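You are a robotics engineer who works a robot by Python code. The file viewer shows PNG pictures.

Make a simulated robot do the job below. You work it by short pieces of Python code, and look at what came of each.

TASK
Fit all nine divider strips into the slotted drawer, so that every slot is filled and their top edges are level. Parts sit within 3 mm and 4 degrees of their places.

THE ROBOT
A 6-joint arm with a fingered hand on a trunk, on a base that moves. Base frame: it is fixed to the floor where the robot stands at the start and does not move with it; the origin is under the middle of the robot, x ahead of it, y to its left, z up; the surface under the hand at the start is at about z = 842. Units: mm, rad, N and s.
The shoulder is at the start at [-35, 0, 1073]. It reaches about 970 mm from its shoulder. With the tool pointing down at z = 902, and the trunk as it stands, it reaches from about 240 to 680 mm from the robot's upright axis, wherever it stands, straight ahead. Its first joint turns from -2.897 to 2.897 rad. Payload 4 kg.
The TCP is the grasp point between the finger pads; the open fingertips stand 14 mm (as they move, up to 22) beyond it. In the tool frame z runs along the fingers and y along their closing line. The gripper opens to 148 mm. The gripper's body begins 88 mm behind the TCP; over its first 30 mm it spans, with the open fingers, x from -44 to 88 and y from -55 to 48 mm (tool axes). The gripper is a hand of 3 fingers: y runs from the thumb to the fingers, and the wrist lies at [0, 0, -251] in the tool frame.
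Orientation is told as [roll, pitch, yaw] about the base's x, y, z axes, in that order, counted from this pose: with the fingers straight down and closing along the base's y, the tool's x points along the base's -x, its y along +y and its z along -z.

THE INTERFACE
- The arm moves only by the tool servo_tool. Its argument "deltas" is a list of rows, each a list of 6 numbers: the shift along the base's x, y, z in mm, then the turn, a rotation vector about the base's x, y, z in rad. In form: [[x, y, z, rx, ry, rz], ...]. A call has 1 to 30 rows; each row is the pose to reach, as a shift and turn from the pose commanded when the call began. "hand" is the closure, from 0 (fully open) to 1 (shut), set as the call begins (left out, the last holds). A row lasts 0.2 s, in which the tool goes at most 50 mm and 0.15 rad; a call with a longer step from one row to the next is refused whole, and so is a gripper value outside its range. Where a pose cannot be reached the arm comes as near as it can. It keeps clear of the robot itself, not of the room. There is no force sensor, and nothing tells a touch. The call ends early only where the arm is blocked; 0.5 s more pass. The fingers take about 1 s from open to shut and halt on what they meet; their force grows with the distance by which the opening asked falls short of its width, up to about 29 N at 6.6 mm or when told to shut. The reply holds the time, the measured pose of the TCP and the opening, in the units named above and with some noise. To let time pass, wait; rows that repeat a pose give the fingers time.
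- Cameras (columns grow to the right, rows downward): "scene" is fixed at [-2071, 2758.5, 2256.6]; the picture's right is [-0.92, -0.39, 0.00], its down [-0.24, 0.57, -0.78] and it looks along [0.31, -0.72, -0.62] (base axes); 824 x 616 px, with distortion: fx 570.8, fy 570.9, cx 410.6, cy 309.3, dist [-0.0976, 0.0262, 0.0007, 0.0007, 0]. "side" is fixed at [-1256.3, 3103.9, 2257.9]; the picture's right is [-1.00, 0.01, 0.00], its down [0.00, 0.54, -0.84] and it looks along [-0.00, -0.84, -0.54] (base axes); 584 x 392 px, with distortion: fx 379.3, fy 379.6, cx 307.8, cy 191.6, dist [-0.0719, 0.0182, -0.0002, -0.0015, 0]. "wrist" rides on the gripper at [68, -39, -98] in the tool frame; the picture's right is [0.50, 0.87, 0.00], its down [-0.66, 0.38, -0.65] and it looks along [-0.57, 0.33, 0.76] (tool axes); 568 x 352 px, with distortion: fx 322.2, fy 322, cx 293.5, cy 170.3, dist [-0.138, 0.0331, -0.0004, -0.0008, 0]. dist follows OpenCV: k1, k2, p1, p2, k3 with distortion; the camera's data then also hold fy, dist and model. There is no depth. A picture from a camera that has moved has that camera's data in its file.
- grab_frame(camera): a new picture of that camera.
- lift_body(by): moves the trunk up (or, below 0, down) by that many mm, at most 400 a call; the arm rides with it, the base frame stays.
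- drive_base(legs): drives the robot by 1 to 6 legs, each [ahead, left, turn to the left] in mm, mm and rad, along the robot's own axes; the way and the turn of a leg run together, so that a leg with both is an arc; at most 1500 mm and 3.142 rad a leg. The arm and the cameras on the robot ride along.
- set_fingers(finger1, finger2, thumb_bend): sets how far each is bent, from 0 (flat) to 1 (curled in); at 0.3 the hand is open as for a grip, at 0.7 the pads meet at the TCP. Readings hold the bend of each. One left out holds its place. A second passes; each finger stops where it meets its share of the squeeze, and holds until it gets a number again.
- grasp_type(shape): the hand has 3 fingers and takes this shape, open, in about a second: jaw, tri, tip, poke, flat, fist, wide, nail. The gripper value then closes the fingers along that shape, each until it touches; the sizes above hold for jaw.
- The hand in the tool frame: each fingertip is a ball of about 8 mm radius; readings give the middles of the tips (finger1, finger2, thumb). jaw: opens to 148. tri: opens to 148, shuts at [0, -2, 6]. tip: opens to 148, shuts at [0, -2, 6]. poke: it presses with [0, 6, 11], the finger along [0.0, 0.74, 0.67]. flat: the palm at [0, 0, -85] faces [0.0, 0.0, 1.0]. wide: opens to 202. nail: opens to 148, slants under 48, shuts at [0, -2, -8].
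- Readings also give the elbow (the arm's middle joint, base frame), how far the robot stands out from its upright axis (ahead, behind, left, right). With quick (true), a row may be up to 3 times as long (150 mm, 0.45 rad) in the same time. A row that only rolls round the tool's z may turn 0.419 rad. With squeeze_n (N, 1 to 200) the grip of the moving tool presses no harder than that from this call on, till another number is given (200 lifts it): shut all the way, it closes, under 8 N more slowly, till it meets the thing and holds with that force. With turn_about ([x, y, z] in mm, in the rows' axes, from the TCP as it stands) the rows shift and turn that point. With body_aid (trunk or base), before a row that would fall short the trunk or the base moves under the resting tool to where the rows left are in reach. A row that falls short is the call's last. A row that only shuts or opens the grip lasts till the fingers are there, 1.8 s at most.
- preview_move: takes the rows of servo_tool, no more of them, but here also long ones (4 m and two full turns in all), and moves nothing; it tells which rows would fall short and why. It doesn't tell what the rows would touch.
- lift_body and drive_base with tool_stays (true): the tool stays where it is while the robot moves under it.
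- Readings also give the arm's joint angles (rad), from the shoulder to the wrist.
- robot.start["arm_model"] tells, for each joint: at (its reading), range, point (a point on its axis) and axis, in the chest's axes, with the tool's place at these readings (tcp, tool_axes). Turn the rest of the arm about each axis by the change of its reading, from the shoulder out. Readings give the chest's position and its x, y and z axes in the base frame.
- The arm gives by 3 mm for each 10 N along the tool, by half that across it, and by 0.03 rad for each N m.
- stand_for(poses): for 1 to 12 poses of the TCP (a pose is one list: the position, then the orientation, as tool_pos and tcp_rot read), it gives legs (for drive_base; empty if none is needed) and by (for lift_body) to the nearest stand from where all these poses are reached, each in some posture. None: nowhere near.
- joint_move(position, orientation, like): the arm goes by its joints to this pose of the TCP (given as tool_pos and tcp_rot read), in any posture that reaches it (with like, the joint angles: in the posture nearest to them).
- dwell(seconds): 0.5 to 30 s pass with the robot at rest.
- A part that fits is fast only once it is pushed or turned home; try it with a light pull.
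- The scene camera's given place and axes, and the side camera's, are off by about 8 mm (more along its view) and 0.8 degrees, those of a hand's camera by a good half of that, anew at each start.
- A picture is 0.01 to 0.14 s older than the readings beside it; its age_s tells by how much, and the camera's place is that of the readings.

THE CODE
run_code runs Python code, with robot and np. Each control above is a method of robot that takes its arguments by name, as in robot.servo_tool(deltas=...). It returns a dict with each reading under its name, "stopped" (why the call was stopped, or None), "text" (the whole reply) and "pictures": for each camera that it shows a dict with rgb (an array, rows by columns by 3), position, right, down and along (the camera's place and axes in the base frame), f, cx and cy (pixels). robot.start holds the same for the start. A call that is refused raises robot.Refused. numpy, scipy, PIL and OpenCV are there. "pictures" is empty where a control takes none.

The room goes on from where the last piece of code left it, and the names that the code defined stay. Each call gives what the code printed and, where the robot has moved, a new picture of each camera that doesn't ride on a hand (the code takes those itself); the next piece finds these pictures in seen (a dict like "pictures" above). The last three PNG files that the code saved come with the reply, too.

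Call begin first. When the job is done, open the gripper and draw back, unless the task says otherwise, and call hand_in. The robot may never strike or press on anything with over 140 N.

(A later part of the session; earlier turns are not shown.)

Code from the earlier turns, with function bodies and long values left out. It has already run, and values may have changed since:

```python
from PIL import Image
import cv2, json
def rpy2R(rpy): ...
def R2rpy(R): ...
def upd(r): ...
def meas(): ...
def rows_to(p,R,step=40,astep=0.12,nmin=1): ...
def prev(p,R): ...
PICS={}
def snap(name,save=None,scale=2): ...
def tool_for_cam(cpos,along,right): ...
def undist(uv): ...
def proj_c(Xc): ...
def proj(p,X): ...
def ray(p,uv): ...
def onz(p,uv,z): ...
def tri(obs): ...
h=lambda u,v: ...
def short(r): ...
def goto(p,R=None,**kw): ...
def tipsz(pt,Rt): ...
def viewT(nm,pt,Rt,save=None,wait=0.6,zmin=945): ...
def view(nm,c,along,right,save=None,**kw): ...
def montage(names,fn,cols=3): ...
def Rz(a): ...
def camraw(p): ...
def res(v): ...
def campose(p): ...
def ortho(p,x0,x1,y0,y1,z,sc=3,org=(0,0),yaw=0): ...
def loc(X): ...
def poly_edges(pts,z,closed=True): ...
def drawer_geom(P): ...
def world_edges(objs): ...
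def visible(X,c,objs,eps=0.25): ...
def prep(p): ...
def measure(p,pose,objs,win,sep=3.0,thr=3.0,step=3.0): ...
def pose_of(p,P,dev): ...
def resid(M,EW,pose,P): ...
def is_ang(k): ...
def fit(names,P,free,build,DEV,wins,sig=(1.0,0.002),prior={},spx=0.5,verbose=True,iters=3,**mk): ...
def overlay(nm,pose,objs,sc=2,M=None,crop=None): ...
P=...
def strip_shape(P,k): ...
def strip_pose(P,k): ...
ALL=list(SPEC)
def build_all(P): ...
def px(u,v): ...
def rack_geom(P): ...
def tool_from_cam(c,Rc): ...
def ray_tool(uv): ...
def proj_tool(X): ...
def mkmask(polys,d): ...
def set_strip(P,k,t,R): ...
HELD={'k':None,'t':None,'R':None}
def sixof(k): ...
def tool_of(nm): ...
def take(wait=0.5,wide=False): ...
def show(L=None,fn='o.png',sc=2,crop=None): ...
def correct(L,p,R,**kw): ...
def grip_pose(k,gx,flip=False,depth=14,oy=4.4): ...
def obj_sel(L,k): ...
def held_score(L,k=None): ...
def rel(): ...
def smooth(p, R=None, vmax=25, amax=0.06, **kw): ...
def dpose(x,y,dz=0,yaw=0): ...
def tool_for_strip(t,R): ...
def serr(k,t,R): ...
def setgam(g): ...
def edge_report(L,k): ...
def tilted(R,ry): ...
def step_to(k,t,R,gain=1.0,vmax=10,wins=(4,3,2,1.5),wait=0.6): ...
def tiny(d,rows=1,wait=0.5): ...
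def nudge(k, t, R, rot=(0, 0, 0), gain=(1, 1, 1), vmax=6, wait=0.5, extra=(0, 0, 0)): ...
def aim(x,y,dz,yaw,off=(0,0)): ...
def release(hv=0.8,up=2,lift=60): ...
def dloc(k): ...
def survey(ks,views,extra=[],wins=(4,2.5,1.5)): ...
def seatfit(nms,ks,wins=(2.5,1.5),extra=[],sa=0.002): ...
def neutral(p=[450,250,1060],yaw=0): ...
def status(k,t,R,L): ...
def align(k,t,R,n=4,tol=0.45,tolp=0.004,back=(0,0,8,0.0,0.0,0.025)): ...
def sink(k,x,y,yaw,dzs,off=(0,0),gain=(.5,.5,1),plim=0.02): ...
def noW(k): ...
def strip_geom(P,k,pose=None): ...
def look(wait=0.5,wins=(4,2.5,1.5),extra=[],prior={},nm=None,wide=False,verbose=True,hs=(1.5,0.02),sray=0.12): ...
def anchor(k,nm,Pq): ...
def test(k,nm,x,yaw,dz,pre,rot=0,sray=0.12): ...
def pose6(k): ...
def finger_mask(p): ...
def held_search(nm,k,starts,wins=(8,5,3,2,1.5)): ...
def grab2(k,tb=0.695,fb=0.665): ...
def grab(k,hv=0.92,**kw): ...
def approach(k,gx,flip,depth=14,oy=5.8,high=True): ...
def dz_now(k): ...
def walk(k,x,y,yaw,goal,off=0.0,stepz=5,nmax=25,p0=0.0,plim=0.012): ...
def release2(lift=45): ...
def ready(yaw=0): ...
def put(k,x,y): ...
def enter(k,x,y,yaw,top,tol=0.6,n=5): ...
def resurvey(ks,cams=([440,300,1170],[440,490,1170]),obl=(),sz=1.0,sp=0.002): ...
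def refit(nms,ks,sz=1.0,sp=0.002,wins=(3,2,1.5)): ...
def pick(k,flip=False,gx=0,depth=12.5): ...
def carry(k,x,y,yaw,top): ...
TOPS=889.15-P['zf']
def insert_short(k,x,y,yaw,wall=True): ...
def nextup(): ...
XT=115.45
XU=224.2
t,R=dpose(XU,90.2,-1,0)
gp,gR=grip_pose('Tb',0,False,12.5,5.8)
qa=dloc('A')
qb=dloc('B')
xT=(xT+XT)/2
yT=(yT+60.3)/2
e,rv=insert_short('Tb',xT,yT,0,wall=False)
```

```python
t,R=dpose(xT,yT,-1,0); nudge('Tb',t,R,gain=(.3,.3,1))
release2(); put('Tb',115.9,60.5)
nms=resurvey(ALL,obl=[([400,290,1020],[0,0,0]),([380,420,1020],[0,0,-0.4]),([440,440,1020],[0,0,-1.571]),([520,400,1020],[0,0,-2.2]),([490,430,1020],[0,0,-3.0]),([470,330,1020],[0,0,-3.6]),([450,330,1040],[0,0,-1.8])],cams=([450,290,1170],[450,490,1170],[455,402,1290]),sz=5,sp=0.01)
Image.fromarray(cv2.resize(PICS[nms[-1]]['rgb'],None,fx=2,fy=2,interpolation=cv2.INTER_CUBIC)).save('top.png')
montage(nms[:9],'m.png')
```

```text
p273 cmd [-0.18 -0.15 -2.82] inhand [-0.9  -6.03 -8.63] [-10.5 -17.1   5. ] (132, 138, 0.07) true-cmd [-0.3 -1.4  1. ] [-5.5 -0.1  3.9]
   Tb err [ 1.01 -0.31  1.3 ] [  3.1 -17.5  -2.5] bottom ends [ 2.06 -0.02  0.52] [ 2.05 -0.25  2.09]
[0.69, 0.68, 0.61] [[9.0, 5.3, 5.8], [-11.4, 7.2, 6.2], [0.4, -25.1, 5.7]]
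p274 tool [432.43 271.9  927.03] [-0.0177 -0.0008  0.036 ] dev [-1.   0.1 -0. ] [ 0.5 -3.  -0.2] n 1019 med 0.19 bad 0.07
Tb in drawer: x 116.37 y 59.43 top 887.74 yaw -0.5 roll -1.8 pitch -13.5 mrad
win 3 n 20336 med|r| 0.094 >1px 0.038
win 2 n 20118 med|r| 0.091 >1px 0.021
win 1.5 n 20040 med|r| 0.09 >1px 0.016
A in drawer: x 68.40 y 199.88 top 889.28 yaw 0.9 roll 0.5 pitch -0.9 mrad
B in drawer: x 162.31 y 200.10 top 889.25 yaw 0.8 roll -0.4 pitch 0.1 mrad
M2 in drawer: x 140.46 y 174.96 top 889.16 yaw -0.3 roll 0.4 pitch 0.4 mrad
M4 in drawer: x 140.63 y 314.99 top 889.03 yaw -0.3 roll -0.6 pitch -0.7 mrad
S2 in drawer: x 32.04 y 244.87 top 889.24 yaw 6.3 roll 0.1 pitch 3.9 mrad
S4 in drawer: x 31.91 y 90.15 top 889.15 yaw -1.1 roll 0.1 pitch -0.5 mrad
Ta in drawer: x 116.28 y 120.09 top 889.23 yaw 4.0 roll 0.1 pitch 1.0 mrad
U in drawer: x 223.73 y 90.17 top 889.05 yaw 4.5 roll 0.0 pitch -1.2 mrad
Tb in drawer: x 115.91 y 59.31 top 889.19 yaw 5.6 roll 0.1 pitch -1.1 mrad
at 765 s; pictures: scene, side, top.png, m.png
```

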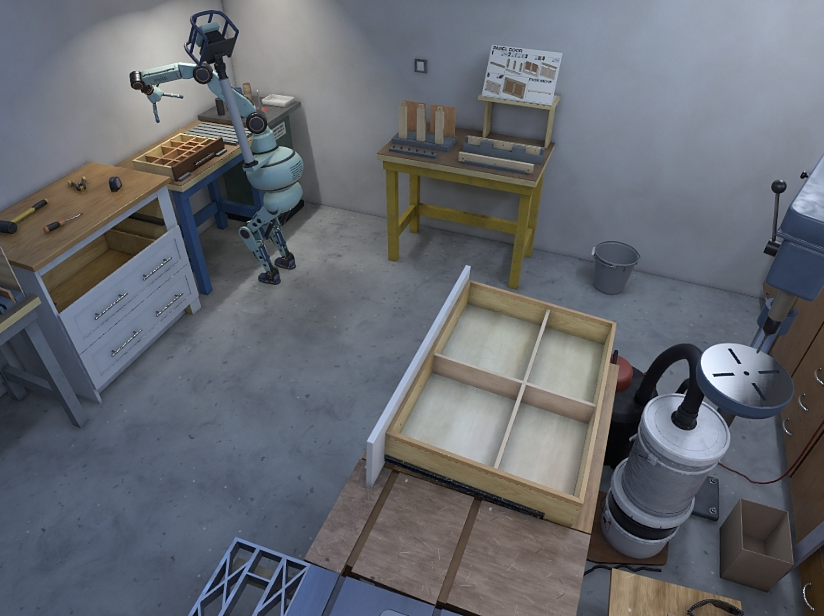

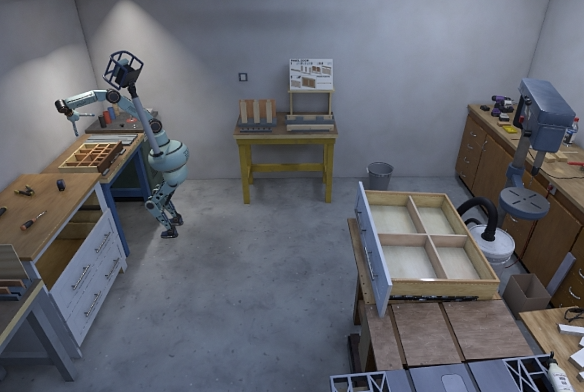

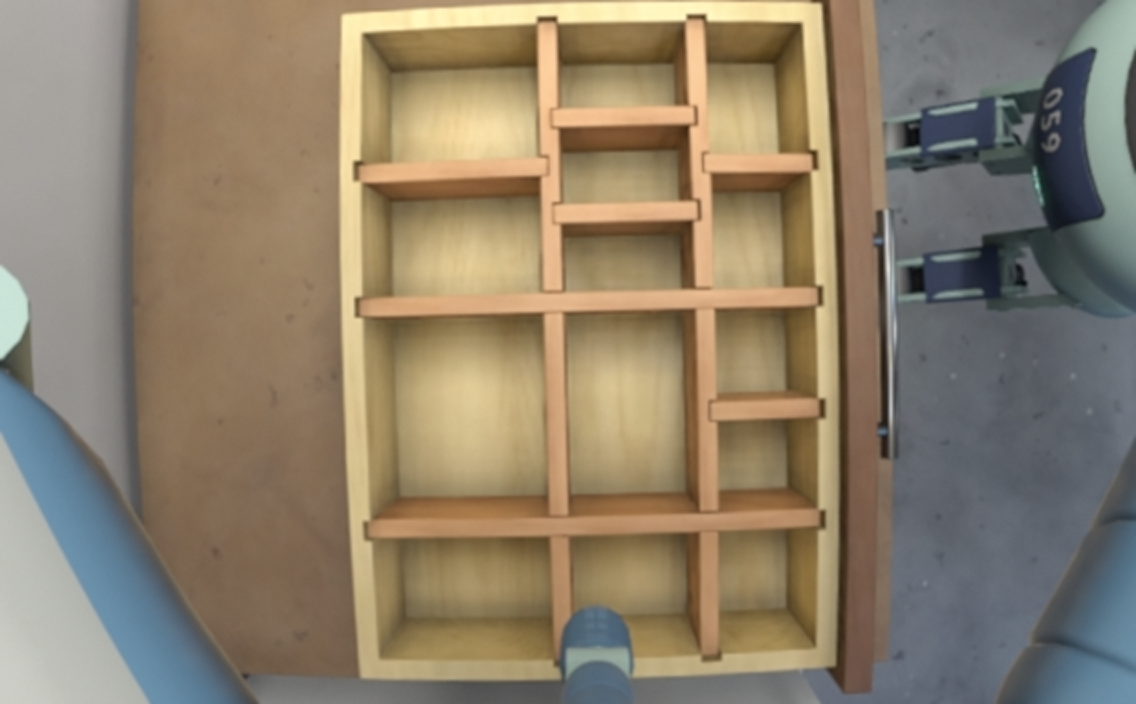

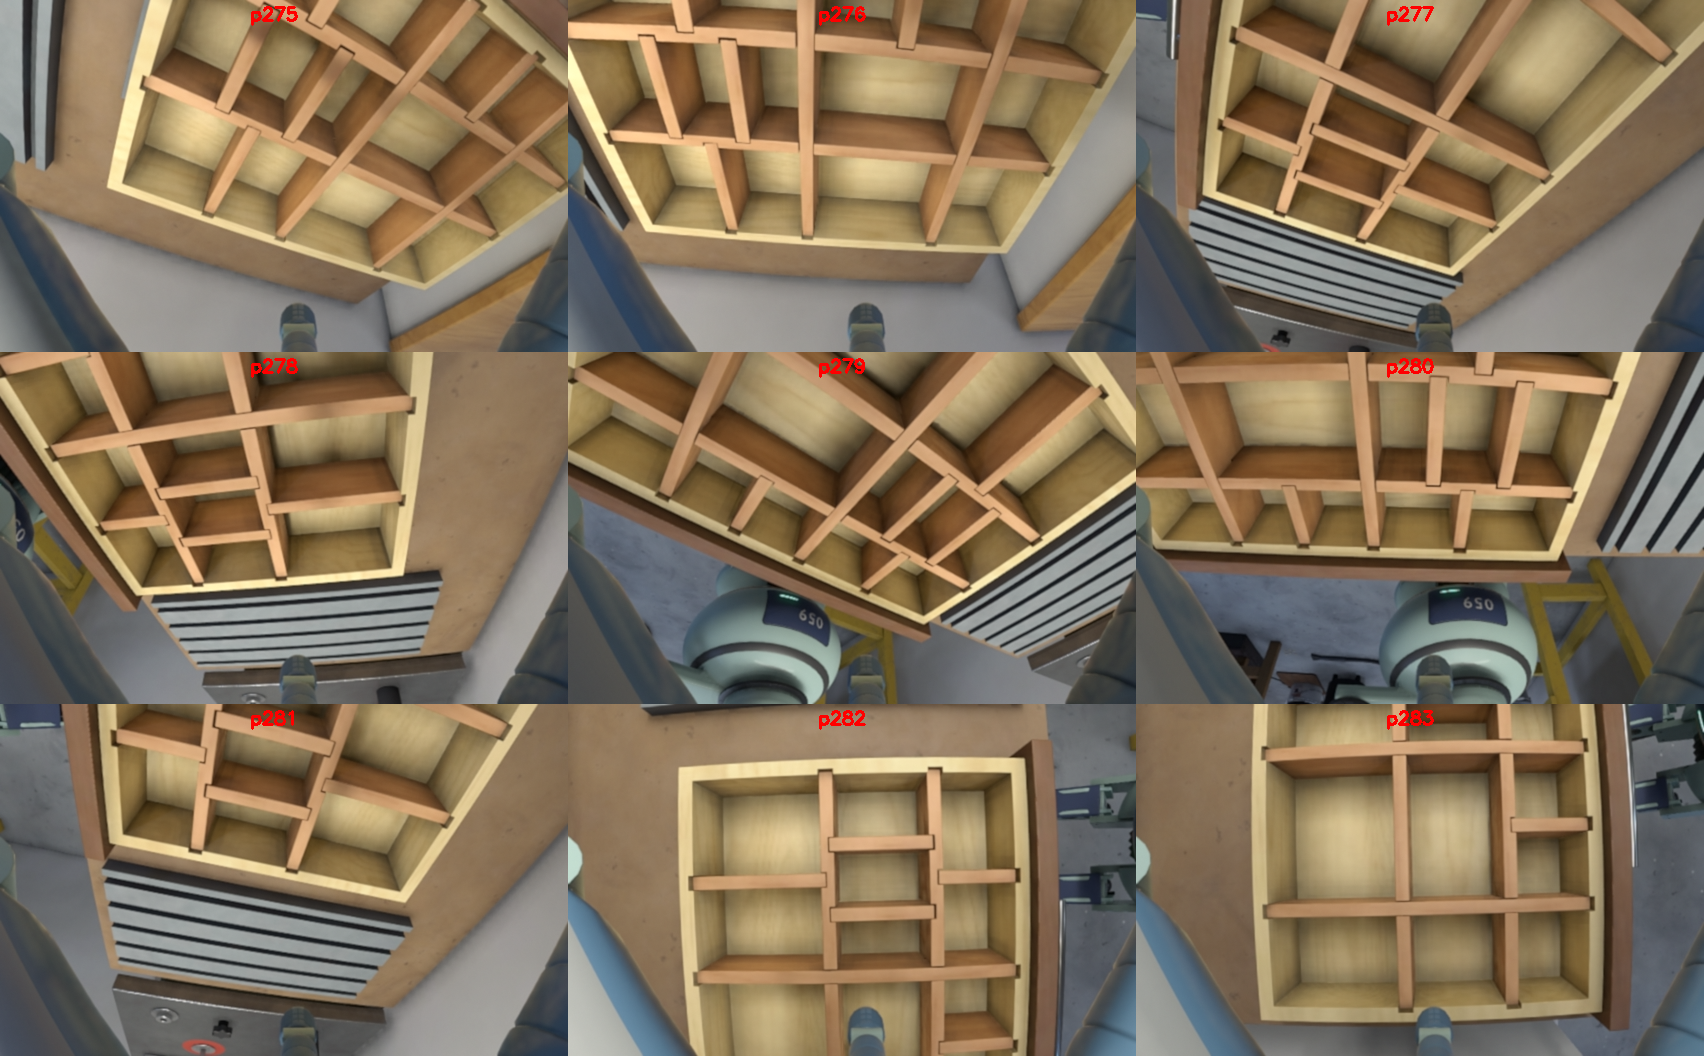

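```python
r = robot.dwell(seconds=1.0)
print(r['text'][:1500])
from PIL import Image
for c in ['scene','side','wrist']:
    g = robot.grab_frame(camera=c)
    im = g['pictures'][c]['rgb']
    Image.fromarray(im).resize((im.shape[1]*2, im.shape[0]*2), Image.LANCZOS).save(f'final_{c}.png')
```

```text
t: 766.4
tool_pos: [457.7, 396.8, 1166.1]
tcp_rot: [-0.413, 0.595, 0.919]
width: 202.0
shape: wide
bend: [0.04, 0.04, 0.0]
fingertips: [[95.9, 55.3, -12.0], [-95.9, 55.2, -12.2], [-0.8, -109.1, -12.4]]
joint angles: [-0.646, 0.463, 0.0, 1.093, -0.681, 1.876, -2.018]
elbow: [176.9, 349.5, 1361.9]
trunk travel left (down, up): [-225.0, 92.0]
robot x, y, heading: [-1.9, 235.6, 0.005]
stands out: [564.0, 302.0, 395.0, 260.0]
chest position: [-65.0, 229.4, 1077.9]
chest axes: [[0.9857, 0.0044, -0.1686], [-0.0044, 1.0, 0.0], [0.1686, 0.0007, 0.9857]]
at 766 s; pictures: scene, side, final_scene.png, final_side.png, final_wrist.png
```

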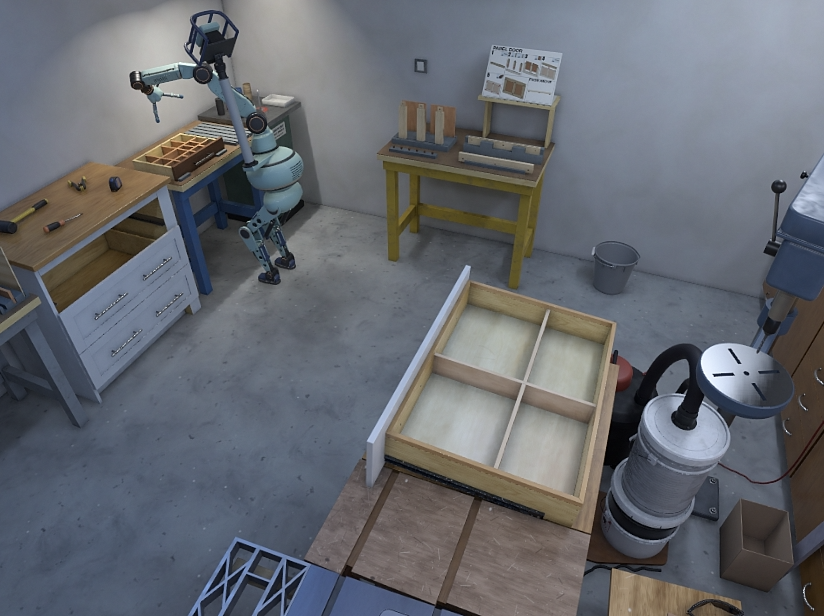

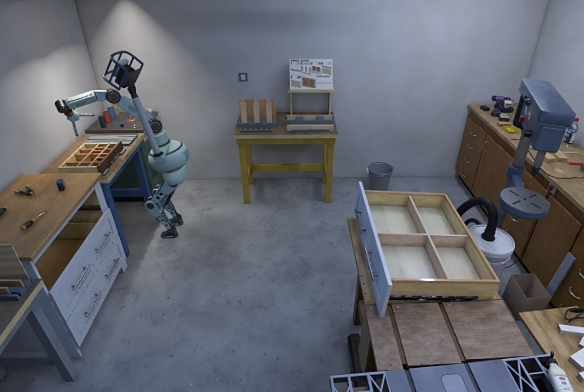

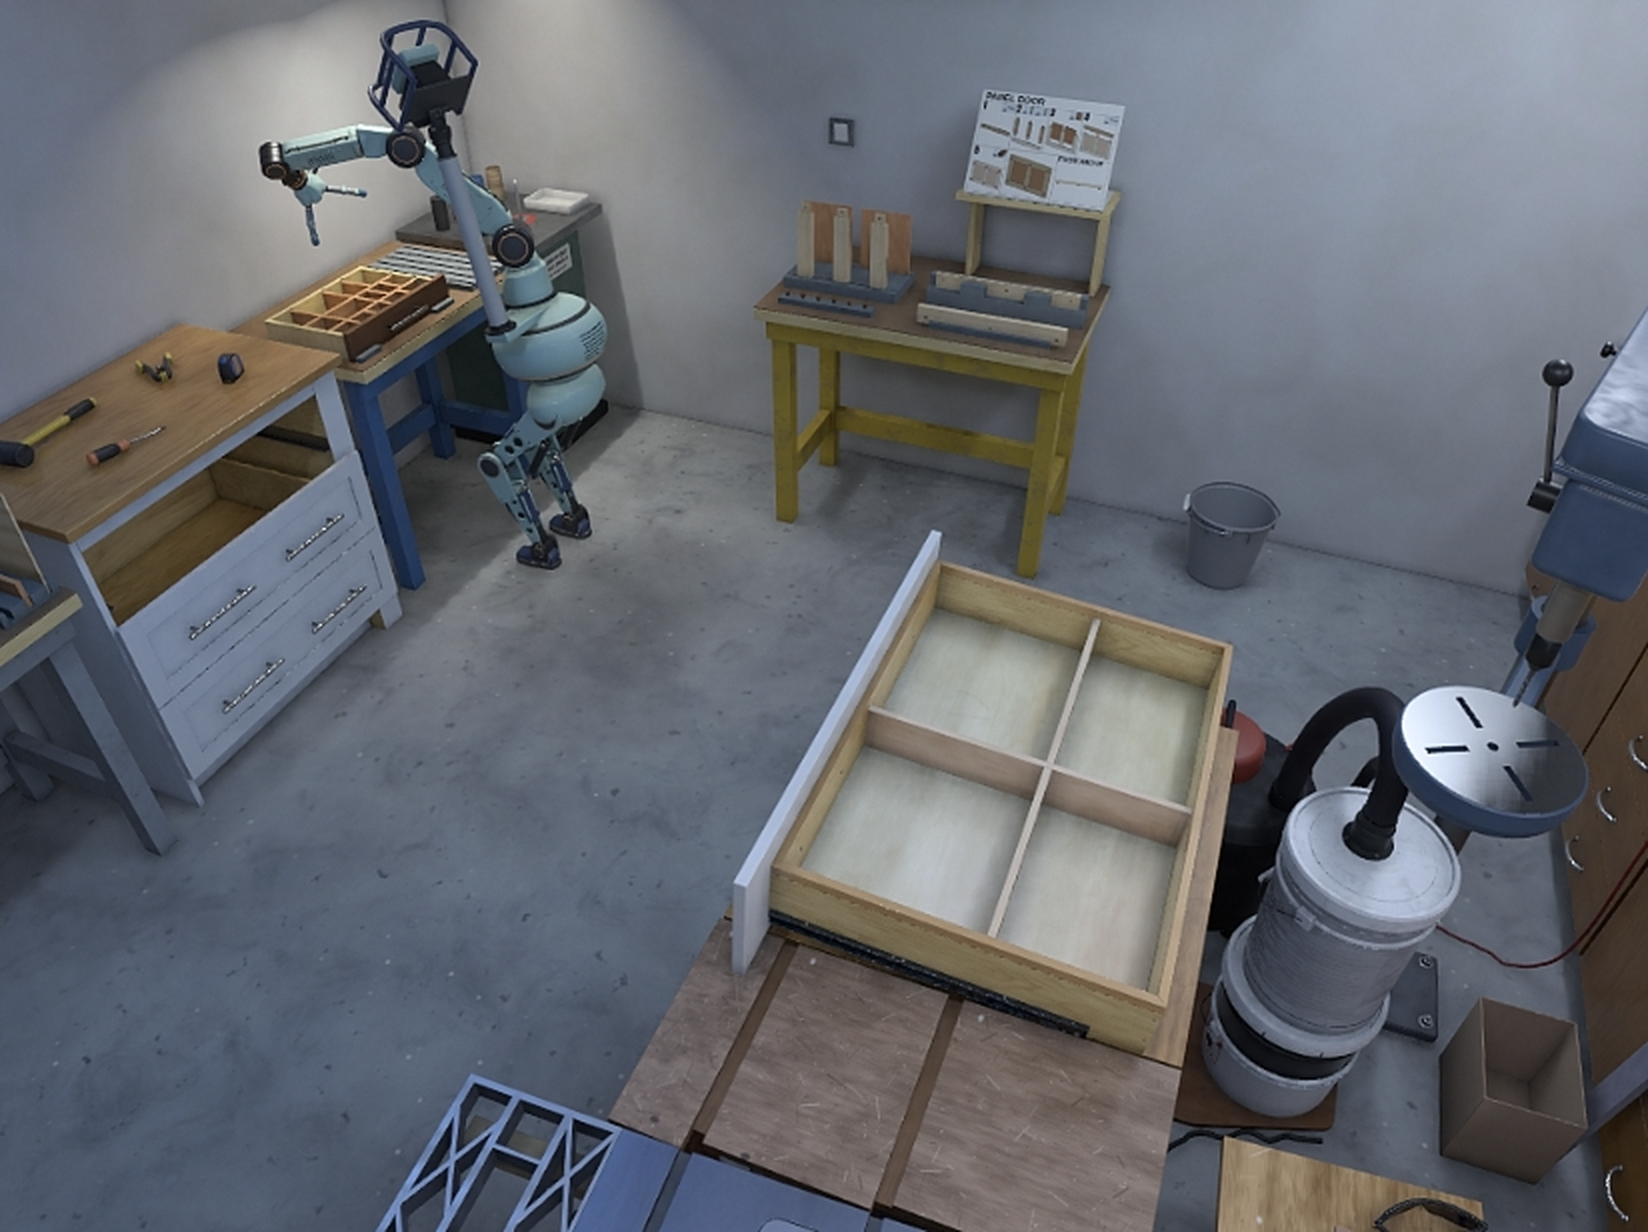

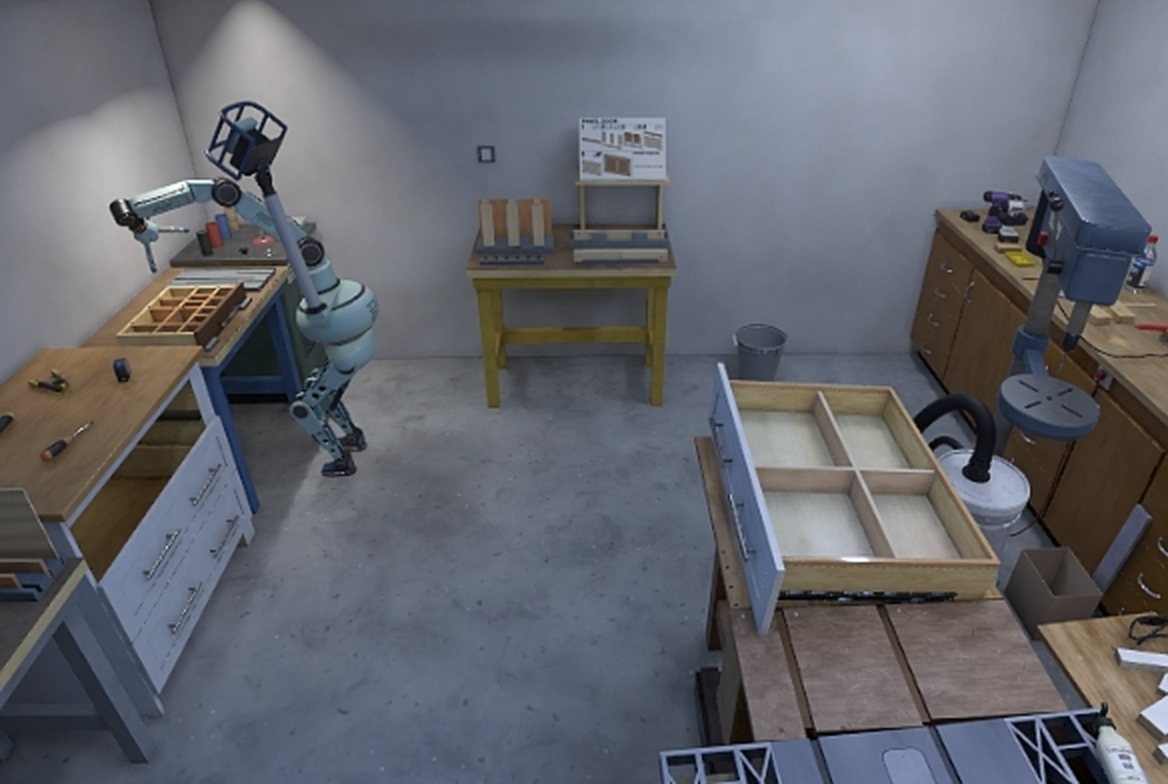

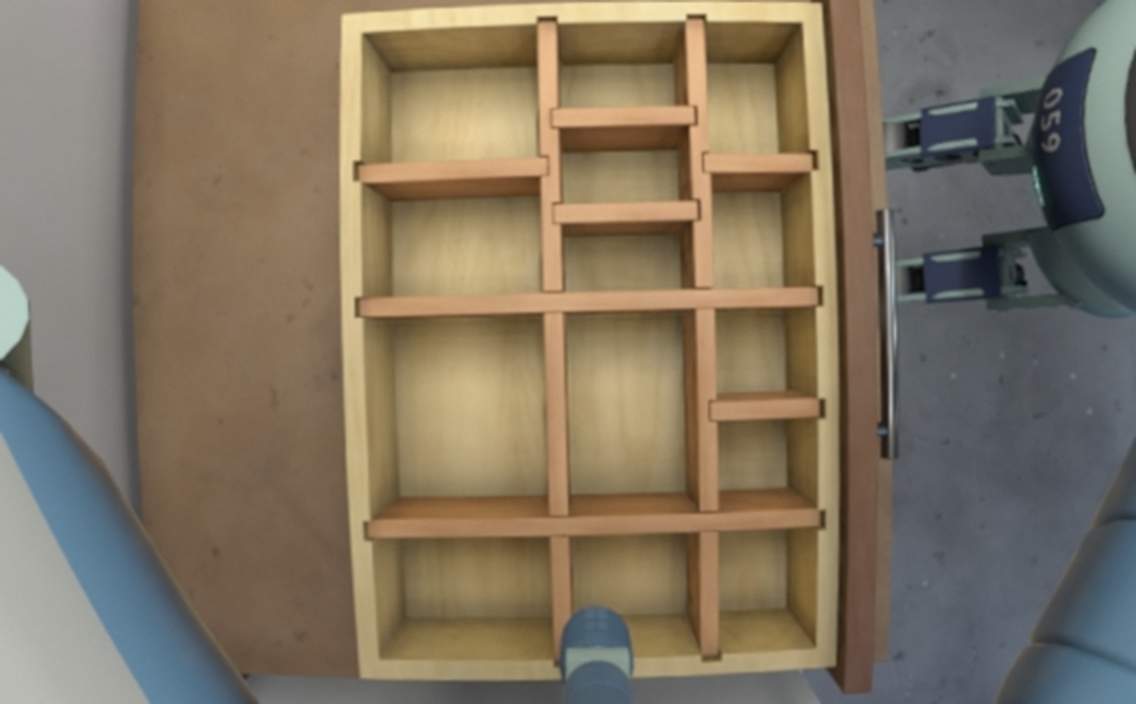

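Request:
hand_in()

```text
Handed in.
```

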